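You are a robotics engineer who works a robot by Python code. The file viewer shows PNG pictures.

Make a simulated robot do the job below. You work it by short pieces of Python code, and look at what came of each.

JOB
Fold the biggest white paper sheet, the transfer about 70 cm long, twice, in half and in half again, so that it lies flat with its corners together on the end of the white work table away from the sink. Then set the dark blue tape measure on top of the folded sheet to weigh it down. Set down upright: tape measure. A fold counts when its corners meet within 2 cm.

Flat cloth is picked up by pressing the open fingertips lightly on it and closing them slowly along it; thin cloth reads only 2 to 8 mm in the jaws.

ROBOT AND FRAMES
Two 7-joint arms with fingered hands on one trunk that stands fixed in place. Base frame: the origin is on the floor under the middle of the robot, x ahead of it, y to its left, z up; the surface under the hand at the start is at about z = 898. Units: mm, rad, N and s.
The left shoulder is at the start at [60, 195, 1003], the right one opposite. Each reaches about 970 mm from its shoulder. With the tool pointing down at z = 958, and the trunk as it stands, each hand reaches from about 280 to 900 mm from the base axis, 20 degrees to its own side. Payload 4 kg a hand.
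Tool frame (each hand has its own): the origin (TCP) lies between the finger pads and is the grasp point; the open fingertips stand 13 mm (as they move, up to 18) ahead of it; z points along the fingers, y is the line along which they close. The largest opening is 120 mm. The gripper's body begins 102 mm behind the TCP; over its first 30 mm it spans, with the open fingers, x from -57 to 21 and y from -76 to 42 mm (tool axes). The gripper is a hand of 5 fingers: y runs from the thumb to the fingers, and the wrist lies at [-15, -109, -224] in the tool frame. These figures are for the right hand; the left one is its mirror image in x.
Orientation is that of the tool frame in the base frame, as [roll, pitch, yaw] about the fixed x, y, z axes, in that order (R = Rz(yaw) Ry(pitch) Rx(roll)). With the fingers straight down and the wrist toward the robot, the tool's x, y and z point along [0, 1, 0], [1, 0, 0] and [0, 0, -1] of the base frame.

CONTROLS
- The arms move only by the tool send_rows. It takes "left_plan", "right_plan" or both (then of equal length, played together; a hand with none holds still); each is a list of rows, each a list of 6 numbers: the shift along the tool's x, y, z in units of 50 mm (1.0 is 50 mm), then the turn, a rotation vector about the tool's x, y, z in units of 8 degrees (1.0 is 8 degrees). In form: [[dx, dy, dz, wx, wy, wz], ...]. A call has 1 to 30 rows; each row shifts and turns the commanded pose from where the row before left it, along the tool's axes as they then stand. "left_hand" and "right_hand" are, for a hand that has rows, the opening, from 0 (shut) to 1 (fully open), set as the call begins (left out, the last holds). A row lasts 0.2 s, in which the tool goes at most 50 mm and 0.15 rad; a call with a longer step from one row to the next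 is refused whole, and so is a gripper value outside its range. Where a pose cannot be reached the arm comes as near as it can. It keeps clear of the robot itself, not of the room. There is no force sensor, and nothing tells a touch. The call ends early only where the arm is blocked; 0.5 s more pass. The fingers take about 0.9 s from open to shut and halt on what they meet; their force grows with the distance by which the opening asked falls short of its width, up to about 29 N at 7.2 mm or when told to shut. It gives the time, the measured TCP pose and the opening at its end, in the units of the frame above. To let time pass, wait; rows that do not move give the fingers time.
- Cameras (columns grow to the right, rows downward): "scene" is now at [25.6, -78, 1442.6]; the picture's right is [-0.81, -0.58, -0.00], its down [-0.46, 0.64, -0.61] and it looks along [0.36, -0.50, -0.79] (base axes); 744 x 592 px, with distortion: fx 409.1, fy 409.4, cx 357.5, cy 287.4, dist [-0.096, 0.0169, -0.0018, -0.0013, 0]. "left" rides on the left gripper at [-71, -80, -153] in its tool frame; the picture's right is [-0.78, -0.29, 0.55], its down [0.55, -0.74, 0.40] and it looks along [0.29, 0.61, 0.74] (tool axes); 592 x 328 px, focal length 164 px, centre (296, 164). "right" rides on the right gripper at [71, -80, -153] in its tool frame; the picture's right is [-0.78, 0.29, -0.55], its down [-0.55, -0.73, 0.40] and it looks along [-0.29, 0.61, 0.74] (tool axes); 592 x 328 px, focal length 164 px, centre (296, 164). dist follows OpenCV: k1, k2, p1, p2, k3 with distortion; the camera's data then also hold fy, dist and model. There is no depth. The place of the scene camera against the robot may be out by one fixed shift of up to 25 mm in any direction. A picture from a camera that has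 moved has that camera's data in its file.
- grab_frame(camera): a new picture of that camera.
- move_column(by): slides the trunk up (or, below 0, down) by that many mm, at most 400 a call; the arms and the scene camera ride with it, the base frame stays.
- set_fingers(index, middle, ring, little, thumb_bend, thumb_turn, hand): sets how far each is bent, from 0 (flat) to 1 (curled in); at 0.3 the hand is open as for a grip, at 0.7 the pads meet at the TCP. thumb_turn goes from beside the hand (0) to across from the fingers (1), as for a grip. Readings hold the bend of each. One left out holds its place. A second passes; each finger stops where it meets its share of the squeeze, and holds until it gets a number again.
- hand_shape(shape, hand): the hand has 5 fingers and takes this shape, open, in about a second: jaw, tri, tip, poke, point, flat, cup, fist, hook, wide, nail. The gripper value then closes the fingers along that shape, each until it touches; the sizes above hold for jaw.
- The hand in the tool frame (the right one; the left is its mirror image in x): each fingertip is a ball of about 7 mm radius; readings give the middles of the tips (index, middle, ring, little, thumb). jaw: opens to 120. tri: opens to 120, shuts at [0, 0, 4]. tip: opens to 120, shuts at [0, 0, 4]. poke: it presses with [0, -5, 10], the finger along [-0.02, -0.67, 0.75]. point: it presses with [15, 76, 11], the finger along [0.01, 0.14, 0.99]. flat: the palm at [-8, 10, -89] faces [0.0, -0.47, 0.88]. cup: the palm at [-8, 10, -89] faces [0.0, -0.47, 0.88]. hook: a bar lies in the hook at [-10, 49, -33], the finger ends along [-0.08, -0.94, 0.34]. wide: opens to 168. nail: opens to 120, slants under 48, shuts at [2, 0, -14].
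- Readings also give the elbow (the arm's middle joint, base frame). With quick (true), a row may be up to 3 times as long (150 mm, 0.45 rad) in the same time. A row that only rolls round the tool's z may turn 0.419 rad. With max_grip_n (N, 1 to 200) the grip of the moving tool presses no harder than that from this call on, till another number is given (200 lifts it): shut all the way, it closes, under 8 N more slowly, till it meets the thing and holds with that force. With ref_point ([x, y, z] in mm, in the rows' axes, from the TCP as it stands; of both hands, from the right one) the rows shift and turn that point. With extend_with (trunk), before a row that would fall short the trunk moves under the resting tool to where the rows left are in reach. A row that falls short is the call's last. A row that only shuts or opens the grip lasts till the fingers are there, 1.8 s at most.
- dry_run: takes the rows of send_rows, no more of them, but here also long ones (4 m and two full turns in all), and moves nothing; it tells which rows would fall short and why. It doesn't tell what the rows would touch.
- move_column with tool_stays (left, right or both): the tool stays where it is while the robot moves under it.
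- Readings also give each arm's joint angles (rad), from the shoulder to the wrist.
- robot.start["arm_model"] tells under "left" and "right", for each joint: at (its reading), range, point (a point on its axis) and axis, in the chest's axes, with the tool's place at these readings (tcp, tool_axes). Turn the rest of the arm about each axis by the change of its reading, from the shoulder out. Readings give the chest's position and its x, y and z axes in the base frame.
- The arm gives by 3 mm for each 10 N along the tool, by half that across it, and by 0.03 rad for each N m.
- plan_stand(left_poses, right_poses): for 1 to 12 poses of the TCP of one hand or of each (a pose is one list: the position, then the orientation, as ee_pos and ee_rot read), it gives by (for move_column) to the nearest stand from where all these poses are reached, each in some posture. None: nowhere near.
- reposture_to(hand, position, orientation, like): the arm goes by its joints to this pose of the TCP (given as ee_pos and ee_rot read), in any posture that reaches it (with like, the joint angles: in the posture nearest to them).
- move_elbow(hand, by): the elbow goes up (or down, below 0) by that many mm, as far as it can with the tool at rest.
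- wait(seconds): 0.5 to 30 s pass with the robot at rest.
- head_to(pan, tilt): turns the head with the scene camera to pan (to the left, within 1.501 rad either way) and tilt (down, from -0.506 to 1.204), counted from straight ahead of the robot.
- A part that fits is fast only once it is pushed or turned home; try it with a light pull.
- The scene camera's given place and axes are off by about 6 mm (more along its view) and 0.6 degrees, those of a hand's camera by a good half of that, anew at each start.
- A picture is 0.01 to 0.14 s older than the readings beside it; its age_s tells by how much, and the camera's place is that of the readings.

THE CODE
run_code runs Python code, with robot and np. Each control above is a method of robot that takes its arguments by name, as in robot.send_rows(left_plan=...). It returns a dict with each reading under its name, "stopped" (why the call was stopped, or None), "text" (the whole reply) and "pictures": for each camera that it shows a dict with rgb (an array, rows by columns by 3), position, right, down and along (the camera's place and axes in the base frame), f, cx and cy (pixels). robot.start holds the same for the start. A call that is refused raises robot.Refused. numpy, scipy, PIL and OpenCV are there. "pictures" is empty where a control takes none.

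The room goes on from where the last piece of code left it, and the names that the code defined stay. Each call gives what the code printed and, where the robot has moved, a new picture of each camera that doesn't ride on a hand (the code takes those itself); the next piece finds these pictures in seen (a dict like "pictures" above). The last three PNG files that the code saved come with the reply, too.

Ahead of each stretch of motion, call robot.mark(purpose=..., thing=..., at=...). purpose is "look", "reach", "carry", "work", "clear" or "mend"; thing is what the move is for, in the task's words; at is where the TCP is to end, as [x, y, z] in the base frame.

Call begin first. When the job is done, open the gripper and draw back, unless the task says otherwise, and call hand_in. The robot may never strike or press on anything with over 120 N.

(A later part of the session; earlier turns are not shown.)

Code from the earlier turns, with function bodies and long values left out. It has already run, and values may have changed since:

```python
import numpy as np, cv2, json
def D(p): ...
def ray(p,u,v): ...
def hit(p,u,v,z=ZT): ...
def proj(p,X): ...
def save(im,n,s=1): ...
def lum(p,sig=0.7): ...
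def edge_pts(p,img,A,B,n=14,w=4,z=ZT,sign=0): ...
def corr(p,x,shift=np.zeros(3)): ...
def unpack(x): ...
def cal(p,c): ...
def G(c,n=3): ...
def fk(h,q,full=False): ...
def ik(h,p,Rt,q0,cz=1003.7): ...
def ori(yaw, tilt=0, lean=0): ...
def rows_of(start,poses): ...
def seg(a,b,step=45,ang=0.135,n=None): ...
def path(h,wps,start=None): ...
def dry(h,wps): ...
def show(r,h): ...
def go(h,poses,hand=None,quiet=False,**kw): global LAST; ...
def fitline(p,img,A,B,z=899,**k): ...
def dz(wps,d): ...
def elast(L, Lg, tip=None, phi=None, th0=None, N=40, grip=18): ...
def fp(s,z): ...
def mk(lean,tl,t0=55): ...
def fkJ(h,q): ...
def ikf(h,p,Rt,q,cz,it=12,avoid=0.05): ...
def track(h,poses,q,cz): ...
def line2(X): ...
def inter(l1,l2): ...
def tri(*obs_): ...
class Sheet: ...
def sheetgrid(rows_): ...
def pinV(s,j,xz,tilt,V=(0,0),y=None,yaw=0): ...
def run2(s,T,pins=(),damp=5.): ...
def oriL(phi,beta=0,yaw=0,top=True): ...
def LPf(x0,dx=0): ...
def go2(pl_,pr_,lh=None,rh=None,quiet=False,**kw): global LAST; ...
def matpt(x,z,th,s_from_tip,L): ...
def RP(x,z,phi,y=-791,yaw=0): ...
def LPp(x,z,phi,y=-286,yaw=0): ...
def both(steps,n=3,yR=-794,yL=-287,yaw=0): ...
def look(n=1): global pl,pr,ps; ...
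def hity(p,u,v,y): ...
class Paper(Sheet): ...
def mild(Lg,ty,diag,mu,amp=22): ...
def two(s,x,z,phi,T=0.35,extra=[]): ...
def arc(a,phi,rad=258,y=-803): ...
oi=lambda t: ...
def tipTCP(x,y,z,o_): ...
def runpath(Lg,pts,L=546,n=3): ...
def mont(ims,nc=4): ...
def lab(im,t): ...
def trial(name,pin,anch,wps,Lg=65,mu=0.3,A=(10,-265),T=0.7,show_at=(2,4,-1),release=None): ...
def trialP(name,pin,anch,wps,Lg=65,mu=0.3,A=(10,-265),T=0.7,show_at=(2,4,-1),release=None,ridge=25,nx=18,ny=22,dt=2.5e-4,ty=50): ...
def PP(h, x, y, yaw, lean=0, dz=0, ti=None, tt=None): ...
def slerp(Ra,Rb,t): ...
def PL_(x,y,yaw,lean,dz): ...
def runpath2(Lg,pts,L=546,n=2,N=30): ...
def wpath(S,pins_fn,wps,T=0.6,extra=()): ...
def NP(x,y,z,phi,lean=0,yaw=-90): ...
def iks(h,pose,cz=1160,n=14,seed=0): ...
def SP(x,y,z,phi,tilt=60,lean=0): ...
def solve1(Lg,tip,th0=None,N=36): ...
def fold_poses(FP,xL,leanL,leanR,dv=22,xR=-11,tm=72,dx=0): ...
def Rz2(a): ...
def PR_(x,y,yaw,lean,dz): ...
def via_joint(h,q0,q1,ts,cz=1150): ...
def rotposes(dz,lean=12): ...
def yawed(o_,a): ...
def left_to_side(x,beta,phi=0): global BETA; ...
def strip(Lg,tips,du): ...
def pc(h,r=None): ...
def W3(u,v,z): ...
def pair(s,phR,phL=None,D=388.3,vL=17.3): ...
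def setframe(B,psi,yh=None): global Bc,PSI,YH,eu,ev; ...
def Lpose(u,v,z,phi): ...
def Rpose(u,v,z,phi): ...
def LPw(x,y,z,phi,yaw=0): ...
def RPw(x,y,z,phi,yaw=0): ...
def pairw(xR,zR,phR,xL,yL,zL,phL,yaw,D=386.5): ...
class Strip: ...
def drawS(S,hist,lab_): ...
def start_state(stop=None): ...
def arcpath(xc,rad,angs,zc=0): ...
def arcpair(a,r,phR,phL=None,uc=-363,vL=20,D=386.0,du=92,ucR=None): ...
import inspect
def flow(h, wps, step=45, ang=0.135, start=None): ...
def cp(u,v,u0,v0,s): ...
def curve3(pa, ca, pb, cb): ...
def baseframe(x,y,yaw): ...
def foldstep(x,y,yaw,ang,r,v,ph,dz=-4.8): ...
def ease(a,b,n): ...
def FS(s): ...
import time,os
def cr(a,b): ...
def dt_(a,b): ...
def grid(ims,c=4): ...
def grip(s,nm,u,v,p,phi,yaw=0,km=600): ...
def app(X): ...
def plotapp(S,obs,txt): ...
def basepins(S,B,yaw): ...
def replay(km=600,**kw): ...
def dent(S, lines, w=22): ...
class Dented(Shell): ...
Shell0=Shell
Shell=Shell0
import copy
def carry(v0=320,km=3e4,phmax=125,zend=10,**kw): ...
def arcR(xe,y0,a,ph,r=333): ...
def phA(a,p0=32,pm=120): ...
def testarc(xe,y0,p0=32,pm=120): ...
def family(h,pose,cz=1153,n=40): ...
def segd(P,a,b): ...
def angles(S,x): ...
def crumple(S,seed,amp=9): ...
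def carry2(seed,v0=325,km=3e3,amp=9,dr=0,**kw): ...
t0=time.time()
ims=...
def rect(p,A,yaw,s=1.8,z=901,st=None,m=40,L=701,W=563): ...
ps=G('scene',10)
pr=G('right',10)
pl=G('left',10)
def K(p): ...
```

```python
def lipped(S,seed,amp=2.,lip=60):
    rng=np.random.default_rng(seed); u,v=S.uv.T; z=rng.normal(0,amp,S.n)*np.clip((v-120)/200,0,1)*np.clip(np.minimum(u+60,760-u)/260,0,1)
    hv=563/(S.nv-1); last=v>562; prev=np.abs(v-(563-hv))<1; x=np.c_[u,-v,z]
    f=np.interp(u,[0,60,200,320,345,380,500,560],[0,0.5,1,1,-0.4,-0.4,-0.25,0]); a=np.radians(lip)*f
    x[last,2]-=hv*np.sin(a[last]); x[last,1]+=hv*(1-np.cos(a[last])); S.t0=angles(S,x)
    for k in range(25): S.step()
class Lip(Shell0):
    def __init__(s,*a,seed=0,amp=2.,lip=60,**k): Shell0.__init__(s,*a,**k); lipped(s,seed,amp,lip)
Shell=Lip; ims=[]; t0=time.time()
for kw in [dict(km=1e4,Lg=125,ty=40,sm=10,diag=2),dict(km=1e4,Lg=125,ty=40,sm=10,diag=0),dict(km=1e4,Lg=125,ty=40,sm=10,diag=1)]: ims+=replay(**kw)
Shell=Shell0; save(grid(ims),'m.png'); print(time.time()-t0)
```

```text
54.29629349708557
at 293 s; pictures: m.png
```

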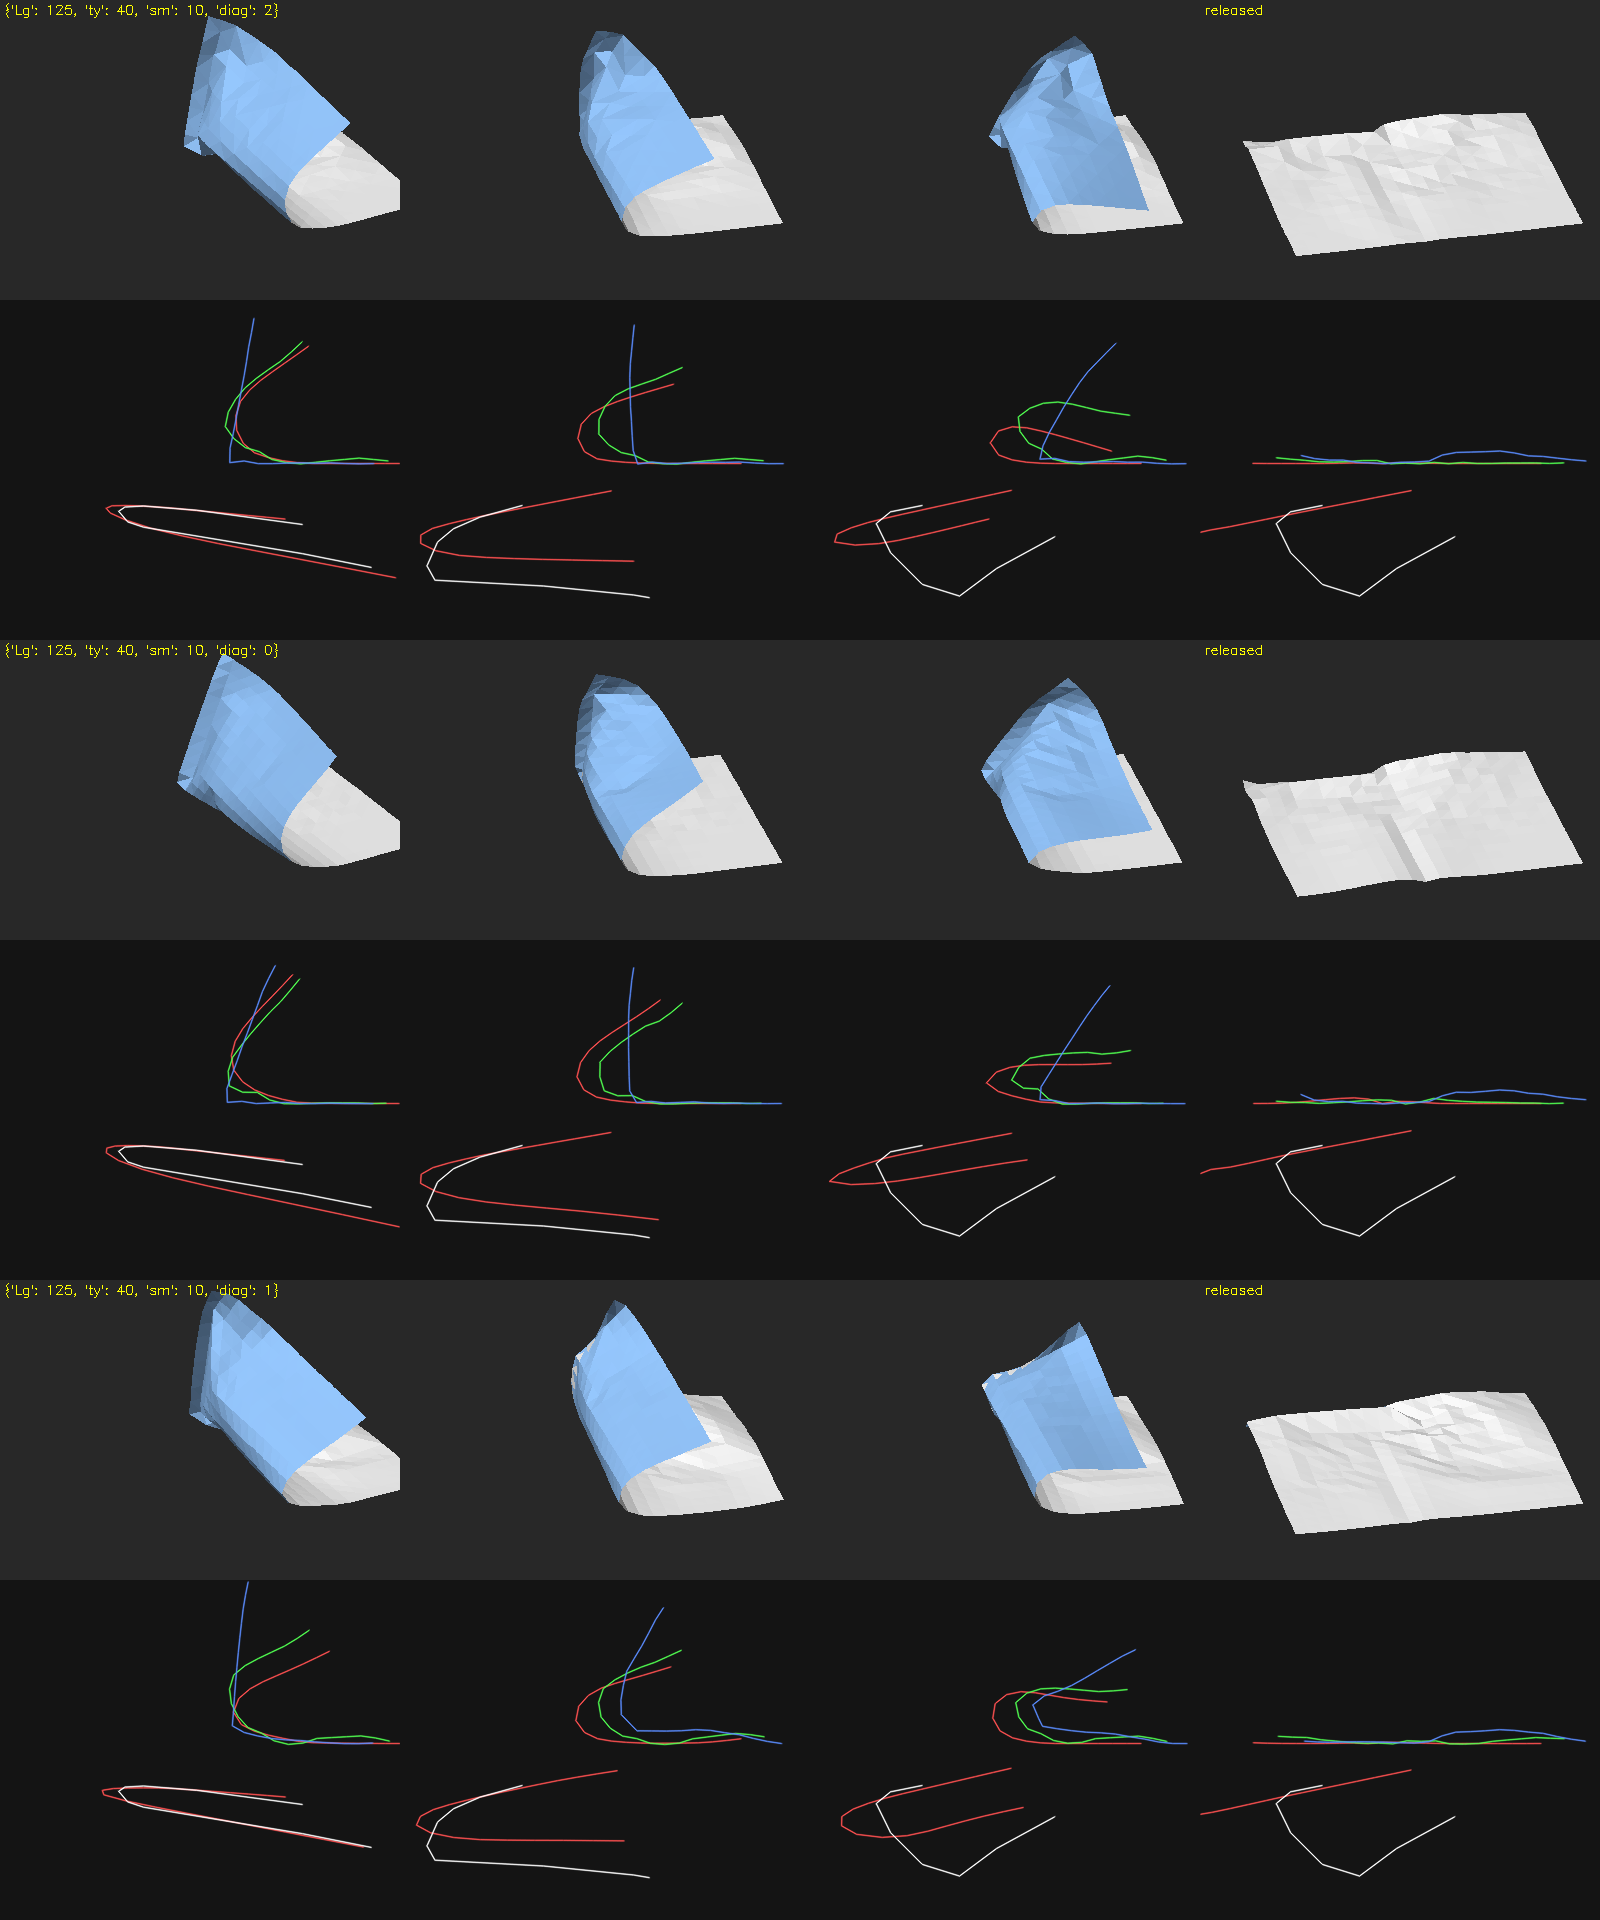

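```python
def dopinch(S,v0,p,ph,km,u0=17):
    f=np.radians(ph); S.pin('R',u0,v0,p); S.pin('Rm',u0-16,v0,np.array(p)-16*np.array([np.cos(f),0,-np.sin(f)]),km)
def carry3(S,v0=325,km=5e3,anch=((510,20),(645,20)),n=90,phmax=125,shots=(45,70)):
    L=S.L; R=L/2-17; y0=S.at(L-20,0)[1]; x0=S.at(L,0)[0]-L
    for i,(u,v) in enumerate(anch): S.pin('a%d'%i,u,v,[x0+u,y0-v,0])
    aend=np.pi-np.arcsin(10/R); p0=S.at(17,v0)-[x0+17,y0-v0,0]; ims=[]; mx=0
    for k in range(1,n+8):
        a=aend*min(k,n)/n; p=np.array([x0+L/2-R*np.cos(a),y0-v0,R*np.sin(a)])+p0*max(0,1-k/25); dopinch(S,v0,p,min(phmax,32+np.degrees(a)*0.95),km); S.step(); mx=max(mx,np.linalg.norm(S.pf['a0'][:2]))
        if k in shots or k==n+7: ims.append(S.draw('%d'%np.degrees(a)))
    print(' carried',S.corners().tolist(),'anchor',round(mx,2)); return ims,x0,y0
def sweep(S,pts,half=(30,0,0),rad=9,spd=9):
    pts=np.array(pts,float); mx=0
    for a,b in zip(pts[:-1],pts[1:]):
        n=max(1,int(np.linalg.norm(b-a)/spd))
        for k in range(1,n+1):
            c=a+(b-a)*k/n+[0,0,rad]; S.tools=[(c-half,c+half,rad)]; S.step(it=6); mx=max(mx,np.linalg.norm(S.tf))
    S.tools=[]; return round(mx,1)
def hold(S,x0,y0,pts):
    # both layers pressed at these base points
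    for i,(u,v) in enumerate(pts):
        tg=np.array([x0+u,y0-v,1.]); P=np.einsum('ij,ijk->ik',S.sb,S.x[S.sT]); U=np.einsum('ij,ijk->ik',S.sb,S.uv[S.sT]); d=np.linalg.norm((P-tg)[:,:2],axis=1)
        k=np.argmin(d+1e4*(U[:,0]>S.L/2)); S.pin('f%d'%i,*U[k]); k=np.argmin(d+1e4*(U[:,0]<S.L/2)); S.pin('b%d'%i,*U[k])
    for k in range(12):
        for nm,p in S.pins.items():
            if nm[0] in 'fb': p[2][2]*=0.7
        S.step()
def report(S,t=''):
    c=S.corners(); print(' ',t,'A-B',(c[0]-c[1]).tolist(),'D-C',(c[3]-c[2]).tolist(),'top',S.x[:,2].max().round())
t0=time.time(); ims=[]
for dg in (2,1):
    S=Lip(A=(0,-310),Lg=125,ty=40,sm=4,diag=dg,mu=0.3,amp=2.5); i_,x0,y0=carry3(S); ims+=i_[1:]
    del S.pins['a0'],S.pins['a1']; hold(S,x0,y0,[(670,150),(630,150)]); del S.pins['R'],S.pins['Rm']
    for k in range(15): S.step()
    ims.append(S.draw('held')); report(S,'held')
    print(sweep(S,[(520,y0-170,150),(480,y0-170,30),(430,y0-170,6),(375,y0-170,3),(375,y0-10,3),(375,y0-250,3)])); ims.append(S.draw('near creased')); report(S)
    print(sweep(S,[(375,y0-250,3),(375,y0-570,3)])); ims.append(S.draw('all creased')); report(S); S.pins={}
    for k in range(30): S.step()
    ims.append(S.draw('free')); report(S,'free')
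save(grid(ims,3),'m.png'); print(time.time()-t0)
```

```text
carried [[698.0, -313.0, 66.0], [701.0, -312.0, -0.0], [700.0, -875.0, -0.0], [706.0, -870.0, 9.0]] anchor 0.34
  held A-B [-6.0, 2.0, -0.0] D-C [12.0, 4.0, 26.0] top 110.0
0.7
   A-B [-7.0, 1.0, -0.0] D-C [11.0, 4.0, 26.0] top 106.0
0.5
   A-B [-7.0, 2.0, -0.0] D-C [10.0, 5.0, 26.0] top 102.0
  free A-B [-50.0, 35.0, 33.0] D-C [19.0, 42.0, 12.0] top 118.0
 carried [[693.0, -312.0, -0.0], [700.0, -306.0, -0.0], [716.0, -865.0, 36.0], [731.0, -851.0, 90.0]] anchor 0.53
  held A-B [-7.0, -7.0, 0.0] D-C [18.0, 15.0, 63.0] top 130.0
1.0
   A-B [1.0, -2.0, 1.0] D-C [-4.0, 39.0, 106.0] top 175.0
1.6
   A-B [0.0, 1.0, 0.0] D-C [2.0, 46.0, 118.0] top 178.0
  free A-B [0.0, 8.0, 0.0] D-C [24.0, 46.0, 109.0] top 148.0
36.01771378517151
at 293 s; pictures: m.png
```

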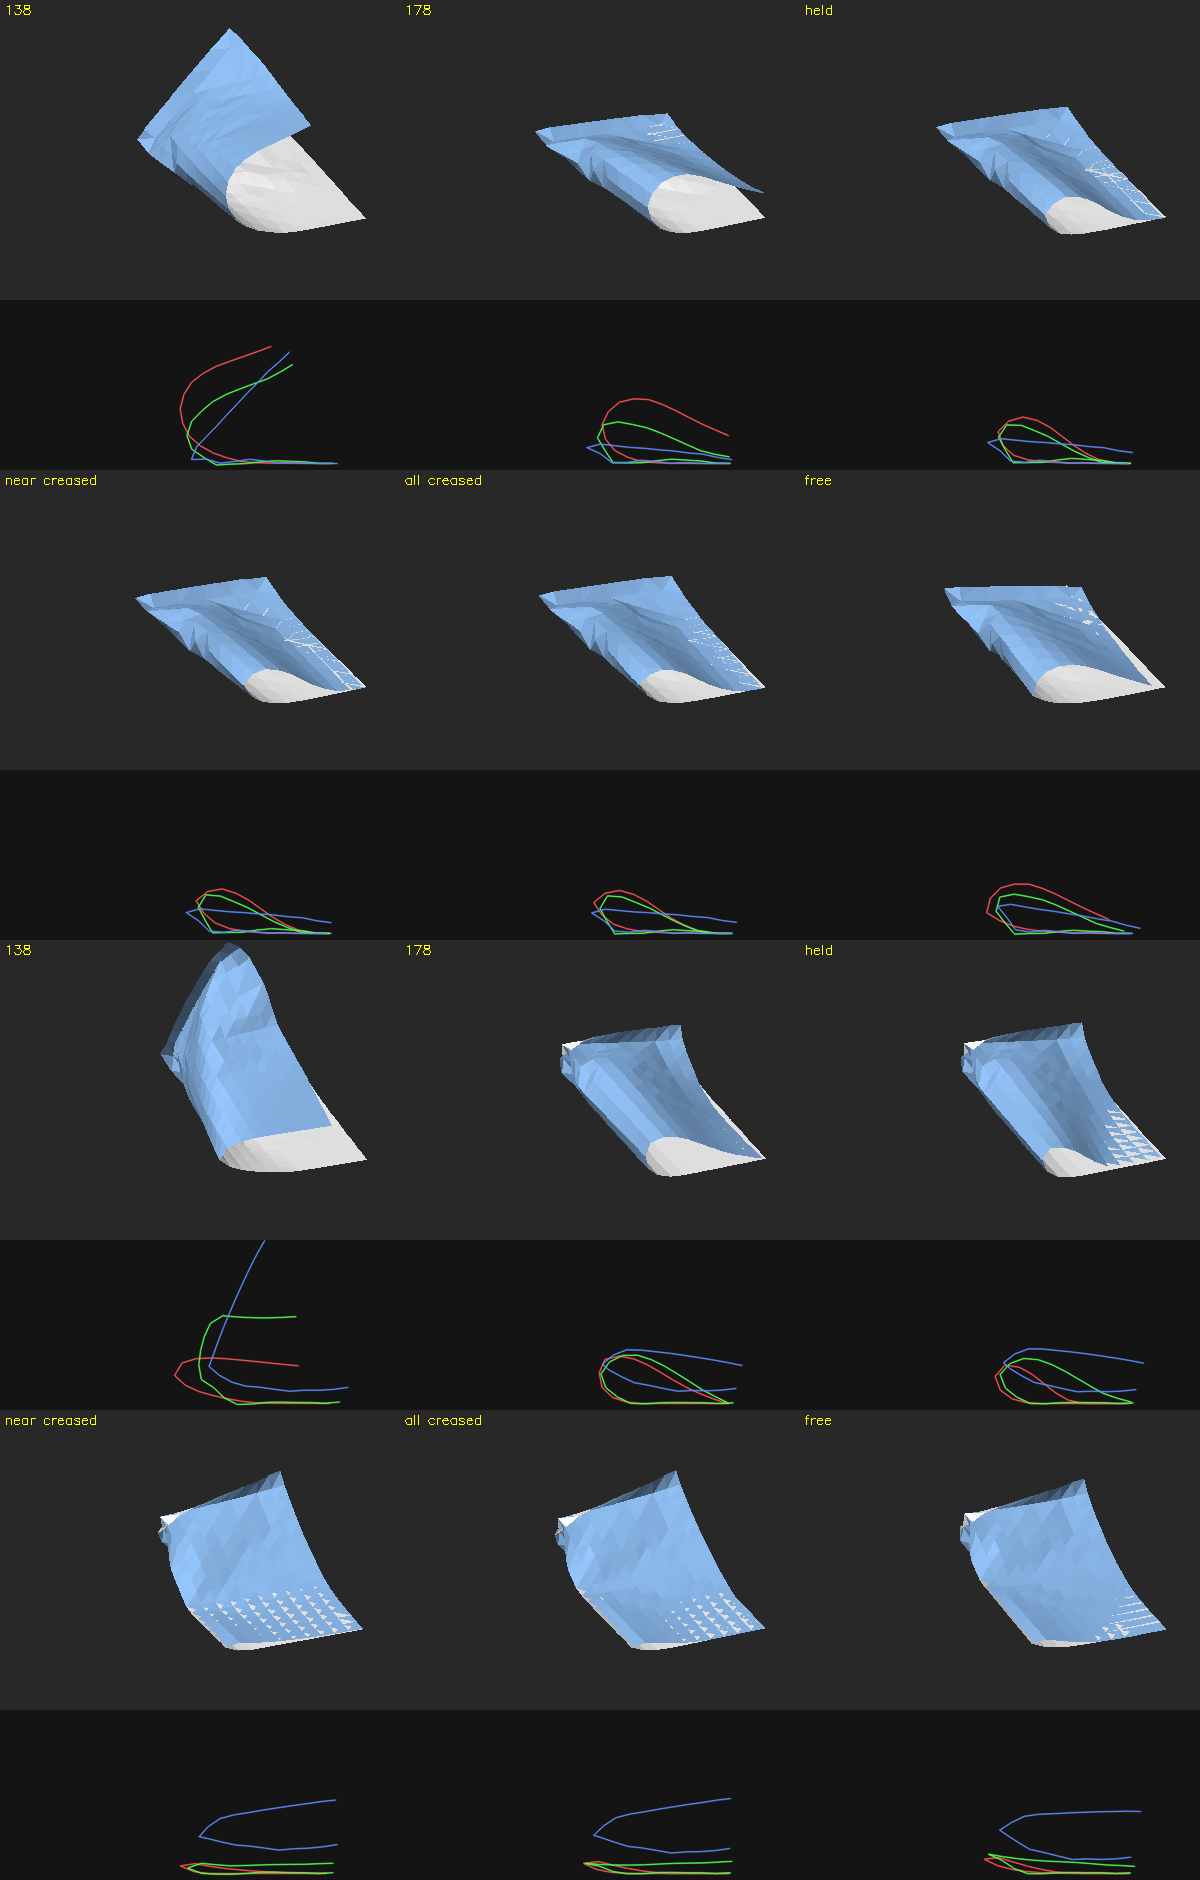

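```python
src=inspect.getsource(Shell0.en)
import textwrap
src=textwrap.dedent(src)
old=src[src.index("            ax=c1-c0;"):src.index("    if not grad")]
new='''            ax=c1-c0; tt=np.clip((P-c0)[:,:2]@ax[:2]/(ax@ax+1e-9),0,1); dv=(P-c0-tt[:,None]*ax); ds=np.sqrt(dv[:,0]**2+dv[:,1]**2+1e-9); ex=np.maximum(ds-rad,0); sl=np.minimum(ex/30,2.5)
            hh=np.where(ex<75,ex*ex/60,93.75+2.5*(ex-75)); nr=np.sqrt(1+sl*sl); pe=(dv[:,2]-hh)/nr; k=np.where((pe>0)&(ex<90))[0]; E+=0.5*4e4*np.sum(pe[k]**2)
            ct.append((k,np.c_[dv[k,:2]*(sl[k]/ds[k])[:,None],-np.ones(len(k))]/nr[k,None],pe[k]))
'''
exec(src.replace(old,new).replace('def en(','def en2('),globals()); Shell0.en=en2
src=textwrap.dedent(inspect.getsource(Shell0.step)).replace("np.linalg.norm(P-(c0+c1)/2,axis=1)<np.linalg.norm(c1-c0)/2+rad+35","(np.linalg.norm((P-(c0+c1)/2)[:,:2],axis=1)<np.linalg.norm(c1-c0)/2+rad+100)&(P[:,2]>c0[2]-25)").replace('def step(','def step2(')
exec(src,globals()); Shell0.step=step2
def sweep(S,pts,half=(25,0,0),rad=8,spd=10):
    pts=np.array(pts,float); mx=0; pf=0
    for a,b in zip(pts[:-1],pts[1:]):
        n=max(1,int(np.linalg.norm((b-a)*[1,1,1.5])/spd))
        for k in range(1,n+1):
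            c=a+(b-a)*k/n; S.tools=[(c-half,c+half,rad)]; S.step(it=6); mx=max(mx,np.linalg.norm(S.tf)); pf=max(pf,np.linalg.norm(sum([S.pf[n_][:2] for n_ in S.pins if n_[0]=='f'],np.zeros(2))))
    S.tools=[]; return round(mx,1),round(pf,1)
t0=time.time(); ims=[]; HELD={}
for dg in (2,1):
    S=Lip(A=(0,-310),Lg=125,ty=40,sm=4,diag=dg,mu=0.3,amp=2.5); i_,x0,y0=carry3(S)
    del S.pins['a0'],S.pins['a1']; hold(S,x0,y0,[(670,150),(630,150)]); del S.pins['R'],S.pins['Rm']
    for k in range(15): S.step()
    HELD[dg]=copy.deepcopy(S)
    print(sweep(S,[(490,y0-170,130),(440,y0-170,20),(385,y0-170,4),(385,y0-10,4),(385,y0-250,4)])); ims.append(S.draw('near creased')); report(S)
    print(sweep(S,[(385,y0-250,4),(385,y0-570,4)])); ims.append(S.draw('all creased')); report(S); S.pins={}
    for k in range(30): S.step()
    ims.append(S.draw('free')); report(S,'free')
save(grid(ims,3),'m.png'); print(time.time()-t0)
```

```text
carried [[698.0, -313.0, 66.0], [701.0, -312.0, -0.0], [700.0, -875.0, -0.0], [706.0, -870.0, 9.0]] anchor 0.34
(np.float64(4.7), np.float64(0.8))
   A-B [-3.0, 3.0, 2.0] D-C [-5.0, 48.0, 156.0] top 167.0
(np.float64(2.3), np.float64(0.8))
   A-B [1.0, 4.0, -16.0] D-C [12.0, 18.0, 42.0] top 87.0
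  free A-B [10.0, 4.0, -3.0] D-C [12.0, 9.0, 19.0] top 88.0
 carried [[693.0, -312.0, -0.0], [700.0, -306.0, -0.0], [716.0, -865.0, 36.0], [731.0, -851.0, 90.0]] anchor 0.53
(np.float64(1.0), np.float64(0.7))
   A-B [1.0, -2.0, 0.0] D-C [-4.0, 40.0, 102.0] top 174.0
(np.float64(1.5), np.float64(0.9))
   A-B [0.0, 0.0, 0.0] D-C [-16.0, 42.0, 115.0] top 181.0
  free A-B [-2.0, 2.0, 0.0] D-C [-12.0, 44.0, 116.0] top 176.0
36.65456533432007
at 293 s; pictures: m.png
```

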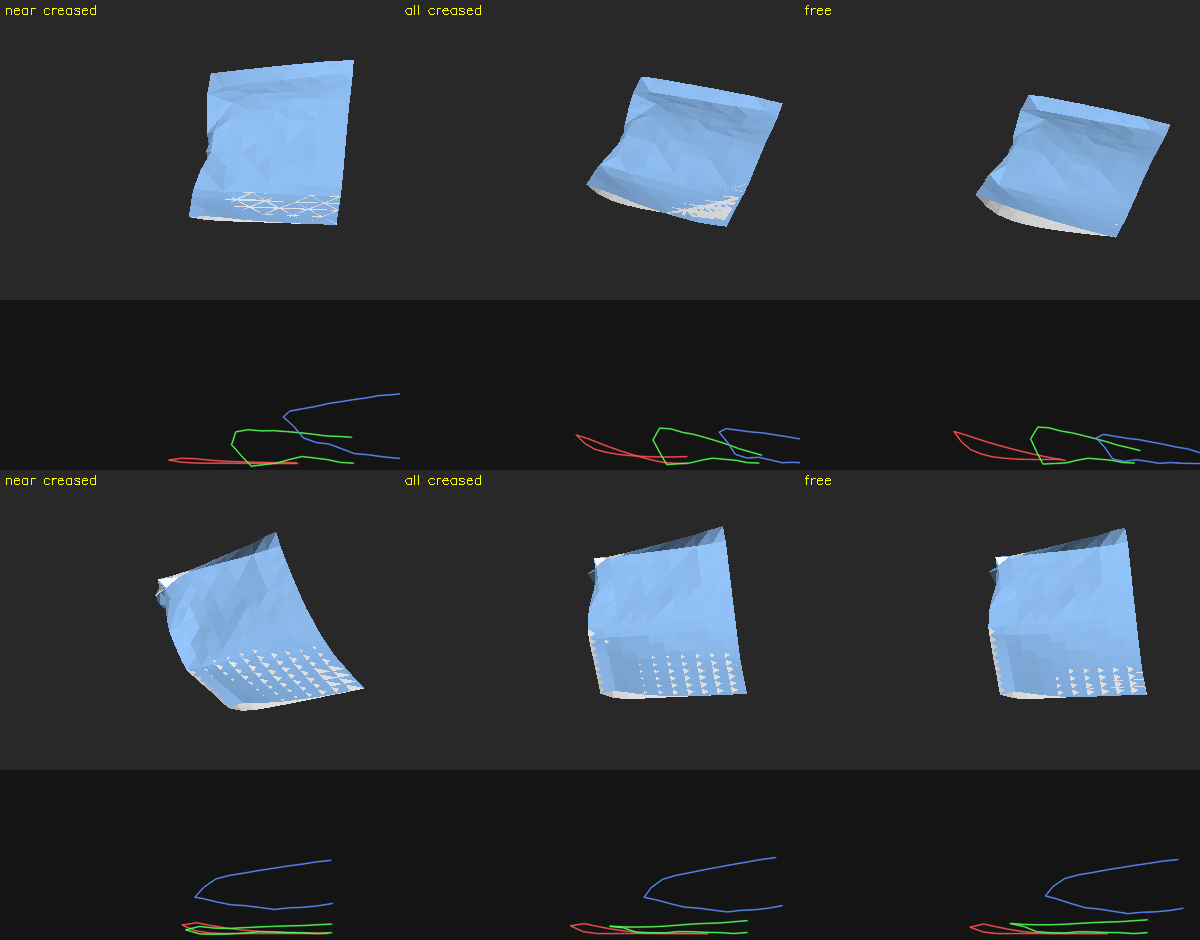

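```python
def pats(S,x0,y0,vs,z=3,half=(0,25,0),far=110,back=8):
    out=[]
    for v in vs:
        B=S.at(S.L-30,v); e=S.at(S.L-30,100)-S.at(S.L-130,100); e[2]=0; e/=np.linalg.norm(e); c=np.r_[B[:2],0]-e*(S.L/2-30)
        P=S.x[np.abs(S.uv[:,1]-v)<60]; h=P[:,2].max()+5; f=min(far,h*0.9+20)
        out.append(sweep(S,[c+e*f+[0,0,h],c+e*(0.5*f+15)+[0,0,12],c+e*30+[0,0,z],c+e*back+[0,0,z]],half))
        for k in range(4): S.step()
    return [(float(a),float(b)) for a,b in out]
t0=time.time(); ims=[]
for dg in (2,1):
    S=copy.deepcopy(HELD[dg]); hold(S,x0,y0,[(670,90),(670,225)])
    print(pats(S,x0,y0,[280,180,90,30])); ims.append(S.draw('near creased')); report(S)
    print(pats(S,x0,y0,[370,450,530,490,410,330])); ims.append(S.draw('all creased')); report(S); S.pins={}
    for k in range(30): S.step()
    ims.append(S.draw('free')); report(S,'free')
save(grid(ims,3),'m.png'); print(time.time()-t0)
```

```text
[(16.7, 6.5), (7.7, 5.4), (6.8, 5.0), (5.0, 2.2)]
   A-B [-16.0, -2.0, -0.0] D-C [-9.0, 15.0, 93.0] top 93.0
[(22.6, 1.5), (4.1, 0.9), (2.3, 0.9), (3.1, 1.1), (5.3, 1.0), (23.2, 4.5)]
   A-B [-18.0, 8.0, 0.0] D-C [5.0, 14.0, 60.0] top 69.0
  free A-B [-40.0, 29.0, -6.0] D-C [15.0, 32.0, 33.0] top 88.0
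[(9.4, 2.0), (0.6, 0.7), (0.5, 0.7), (0.4, 0.7)]
   A-B [1.0, 0.0, 0.0] D-C [5.0, 38.0, 91.0] top 154.0
[(7.6, 1.4), (25.7, 7.5), (6.2, 1.2), (5.5, 0.8), (1.1, 1.0), (0.9, 1.0)]
   A-B [-3.0, 5.0, -1.0] D-C [33.0, -15.0, -96.0] top 133.0
  free A-B [-4.0, 6.0, -0.0] D-C [25.0, -6.0, -77.0] top 111.0
33.45625352859497
at 293 s; pictures: m.png
```

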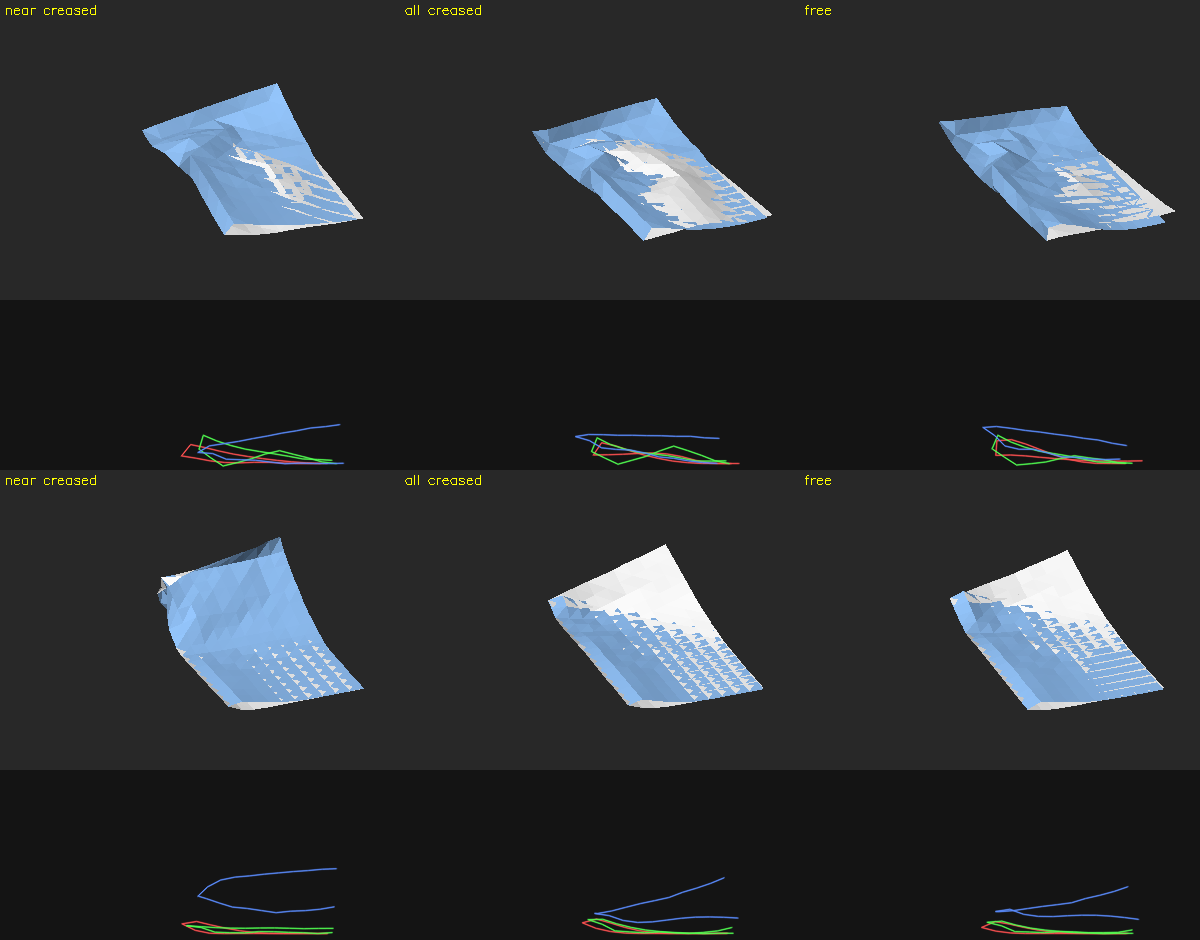

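```python
def lipped2(S,seed,amp=2.,lip=60,mode=0):
    # mode 0: lip at the far edge; 1: lip on the base's free edge; 2: lip on the flap's free edge
    rng=np.random.default_rng(seed); u,v=S.uv.T; a_,b_={0:(u,v),1:(701-v,u),2:(v,563-u)}[mode]; hv=563/((S.nv if mode==0 else S.nu)-1)
    z=rng.normal(0,amp,S.n)*np.clip((b_-120)/200,0,1)*np.clip(np.minimum(a_+60,760-a_)/260,0,1); last=b_>562; x=np.c_[u,-v,z]
    a=np.radians(lip)*np.interp(a_,[0,60,200,320,345,380,500,560],[0,0.5,1,1,-0.4,-0.4,-0.25,0]); x[last,2]-=hv*np.sin(a[last]); d=hv*(1-np.cos(a[last]))
    if mode==0: x[last,1]+=d
    else: x[last,0]+=d*(-1 if mode==1 else 1)
    S.t0=angles(S,x)
    for k in range(25): S.step()
def full(mode,lip,amp,seed=0,ty=40,**kw):
    if mode==0: S=Shell0(A=(0,-310),Lg=125,ty=ty,mu=0.3,**kw); v0=325; vs=[280,180,90,30,370,450,530,410,330]
    else: S=Shell0(A=(100,-260),Lg=125,ty=ty,mu=0.3,L=563,W=701,nu=17,nv=21,**kw); v0=350; vs=[280,180,90,30,370,460,550,640,680]
    lipped2(S,seed,amp,lip,mode); L=S.L; i_,x0,y0=carry3(S,v0,anch=((L-190,20),(L-55,20)))
    del S.pins['a0'],S.pins['a1']; hold(S,x0,y0,[(L-30,90),(L-30,225)]); del S.pins['R'],S.pins['Rm']
    for k in range(15): S.step()
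    ims=[i_[1],S.draw('held %s'%((mode,lip,amp,kw),))]; print(np.max(pats(S,x0,y0,vs),0)); ims.append(S.draw('creased')); S.pins={}
    for k in range(30): S.step()
    ims.append(S.draw('free')); report(S,'free'); return S,ims
t0=time.time(); ims=[]; RES={}
for a in [(0,25,2.5),(1,60,2.5),(0,0,0.3)]:
    RES[a],i_=full(*a,sm=4,diag=2); ims+=i_
save(grid(ims,4),'m.png'); print(time.time()-t0)
```

```text
carried [[694.0, -310.0, 53.0], [701.0, -312.0, -0.0], [700.0, -875.0, -0.0], [707.0, -870.0, 2.0]] anchor 0.34
[21.6  6.2]
  free A-B [-59.0, 45.0, -21.0] D-C [21.0, 45.0, 33.0] top 96.0
 carried [[643.0, -261.0, 1.0], [663.0, -255.0, -0.0], [698.0, -951.0, 4.0], [665.0, -961.0, 10.0]] anchor 0.38
[5.7 4.3]
  free A-B [-55.0, -3.0, -0.0] D-C [-64.0, -9.0, -2.0] top 31.0
 carried [[694.0, -310.0, -0.0], [701.0, -310.0, -0.0], [703.0, -873.0, 0.0], [696.0, -873.0, -0.0]] anchor 0.15
[0.6 0.3]
  free A-B [-2.0, 0.0, 0.0] D-C [-2.0, 0.0, -0.0] top 20.0
57.128230571746826
at 293 s; pictures: m.png
```

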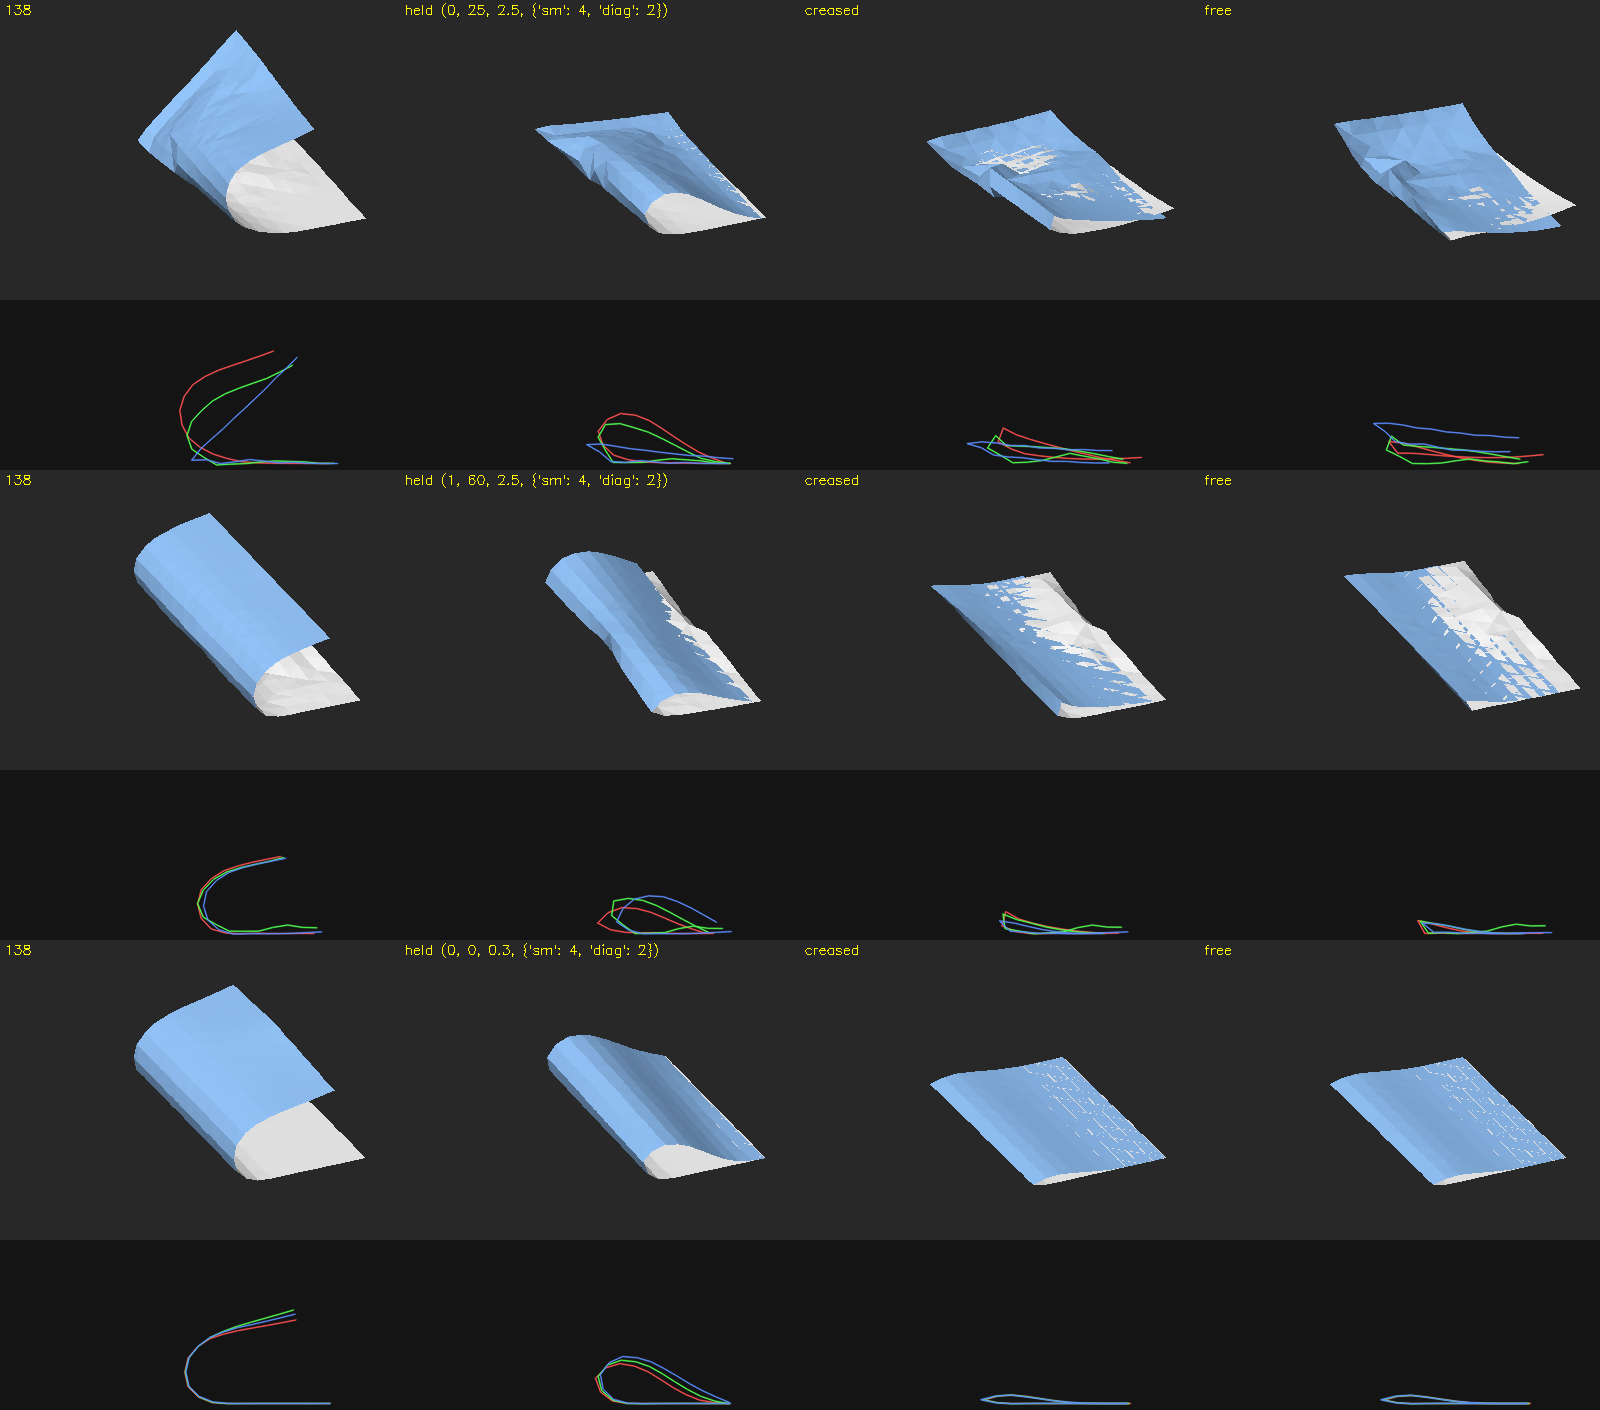

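```python
def hold(S,x0,y0,pts,k_=3e5):
    for i,(u,v) in enumerate(pts):
        tg=np.array([x0+u,y0-v,1.]); P=np.einsum('ij,ijk->ik',S.sb,S.x[S.sT]); U=np.einsum('ij,ijk->ik',S.sb,S.uv[S.sT]); d=np.linalg.norm((P-tg)[:,:2],axis=1)
        k=np.argmin(d+1e4*(U[:,0]>S.L/2)); S.pin('f%d'%i,*U[k],k=3e4); k=np.argmin(d+1e4*(U[:,0]<S.L/2)); S.pin('b%d'%i,*U[k],k=3e4)
    for k in range(12):
        for nm,p in S.pins.items():
            if nm[0] in 'fb': p[2][2]*=0.7; p[3][2]=k_*k/11; p[3][:2]=3e3; p[2][:2]=(p[1]@S.x[p[0]])[:2]
        S.step()
    for nm,p in S.pins.items():
        if nm[0] in 'fb': p[3][:]=k_
def zipc(S,x0,y0,v1,v2,d=30,z=3,start=True):
    xc=x0+S.L/2; o=[]
    if start:
        h=S.x[np.abs(S.uv[:,1]-v1)<60,2].max(); o.append(sweep(S,[(xc+min(120,h+10),y0-v1,h),(xc+70,y0-v1,15),(xc+d,y0-v1,z)],(20,0,0)))
    o.append(sweep(S,[(xc+d,y0-v1,z),(xc+d,y0-v2,z)],(20,0,0),spd=12)); return np.max(o,0)
def full2(mode,seed,lip=60,amp=2.5,ty=40,km=5e3,draw=True,**kw):
    if mode==0: S=Shell0(A=(0,-310),Lg=125,ty=ty,mu=0.3,**kw); v0=325
    else: S=Shell0(A=(100,-260),Lg=125,ty=ty,mu=0.3,L=563,W=701,nu=17,nv=21,**kw); v0=350
    S.kc*=5; lipped2(S,seed,amp,lip,mode); L=S.L; i_,x0,y0=carry3(S,v0,km=km,n=70,anch=((L-190,20),(L-55,20)),shots=())
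    hold(S,x0,y0,[(L-30,90),(L-30,225)]); del S.pins['a0'],S.pins['a1'],S.pins['R'],S.pins['Rm']
    for k in range(10): S.step()
    ims=[S.draw('held %s'%((mode,seed,kw),))]; f=zipc(S,x0,y0,25,S.W+10); S.pins={}
    for k in range(25): S.step()
    ims.append(S.draw('free')); report(S,'%s F%s'%((mode,seed),f)); return S,ims
t0=time.time(); ims=[]
for mode in (0,1):
    for seed,dg in ((1,0),(2,2),(3,1)):
        RES[(mode,seed)],i_=full2(mode,seed,sm=4,diag=dg); ims+=i_
save(grid(ims,4),'m.png'); print(time.time()-t0)
```

```text
carried [[745.0, -344.0, 13.0], [750.0, -350.0, -0.0], [746.0, -913.0, 1.0], [751.0, -906.0, 6.0]] anchor 0.4
  (0, 1) F[1.  1.9] A-B [-6.0, 4.0, 0.0] D-C [0.0, 4.0, 4.0] top 38.0
 carried [[744.0, -314.0, -0.0], [700.0, -333.0, -0.0], [602.0, -887.0, -0.0], [739.0, -844.0, 104.0]] anchor 0.83
  (0, 2) F[16.2  5.5] A-B [63.0, 61.0, -1.0] D-C [197.0, 99.0, 117.0] top 169.0
 carried [[734.0, -368.0, -0.0], [720.0, -379.0, -0.0], [662.0, -939.0, -0.0], [759.0, -910.0, 79.0]] anchor 0.4
  (0, 3) F[24.   5.3] A-B [-6.0, 47.0, 0.0] D-C [94.0, 76.0, 64.0] top 93.0
 carried [[656.0, -258.0, -0.0], [664.0, -262.0, 2.0], [681.0, -959.0, 18.0], [671.0, -958.0, 21.0]] anchor 0.19
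  (1, 1) F[9.8 3.1] A-B [-11.0, 16.0, 0.0] D-C [18.0, 26.0, 63.0] top 122.0
 carried [[623.0, -261.0, 8.0], [662.0, -247.0, 1.0], [750.0, -935.0, 15.0], [680.0, -960.0, 1.0]] anchor 0.76
  (1, 2) F[7.2 7.9] A-B [-67.0, -8.0, -1.0] D-C [-72.0, -17.0, -13.0] top 31.0
 carried [[697.0, -218.0, -0.0], [700.0, -211.0, 0.0], [706.0, -907.0, 18.0], [691.0, -919.0, 3.0]] anchor 0.11
  (1, 3) F[1. 2.] A-B [1.0, -1.0, -0.0] D-C [-5.0, -7.0, -16.0] top 23.0
76.44264030456543
at 293 s; pictures: m.png
```

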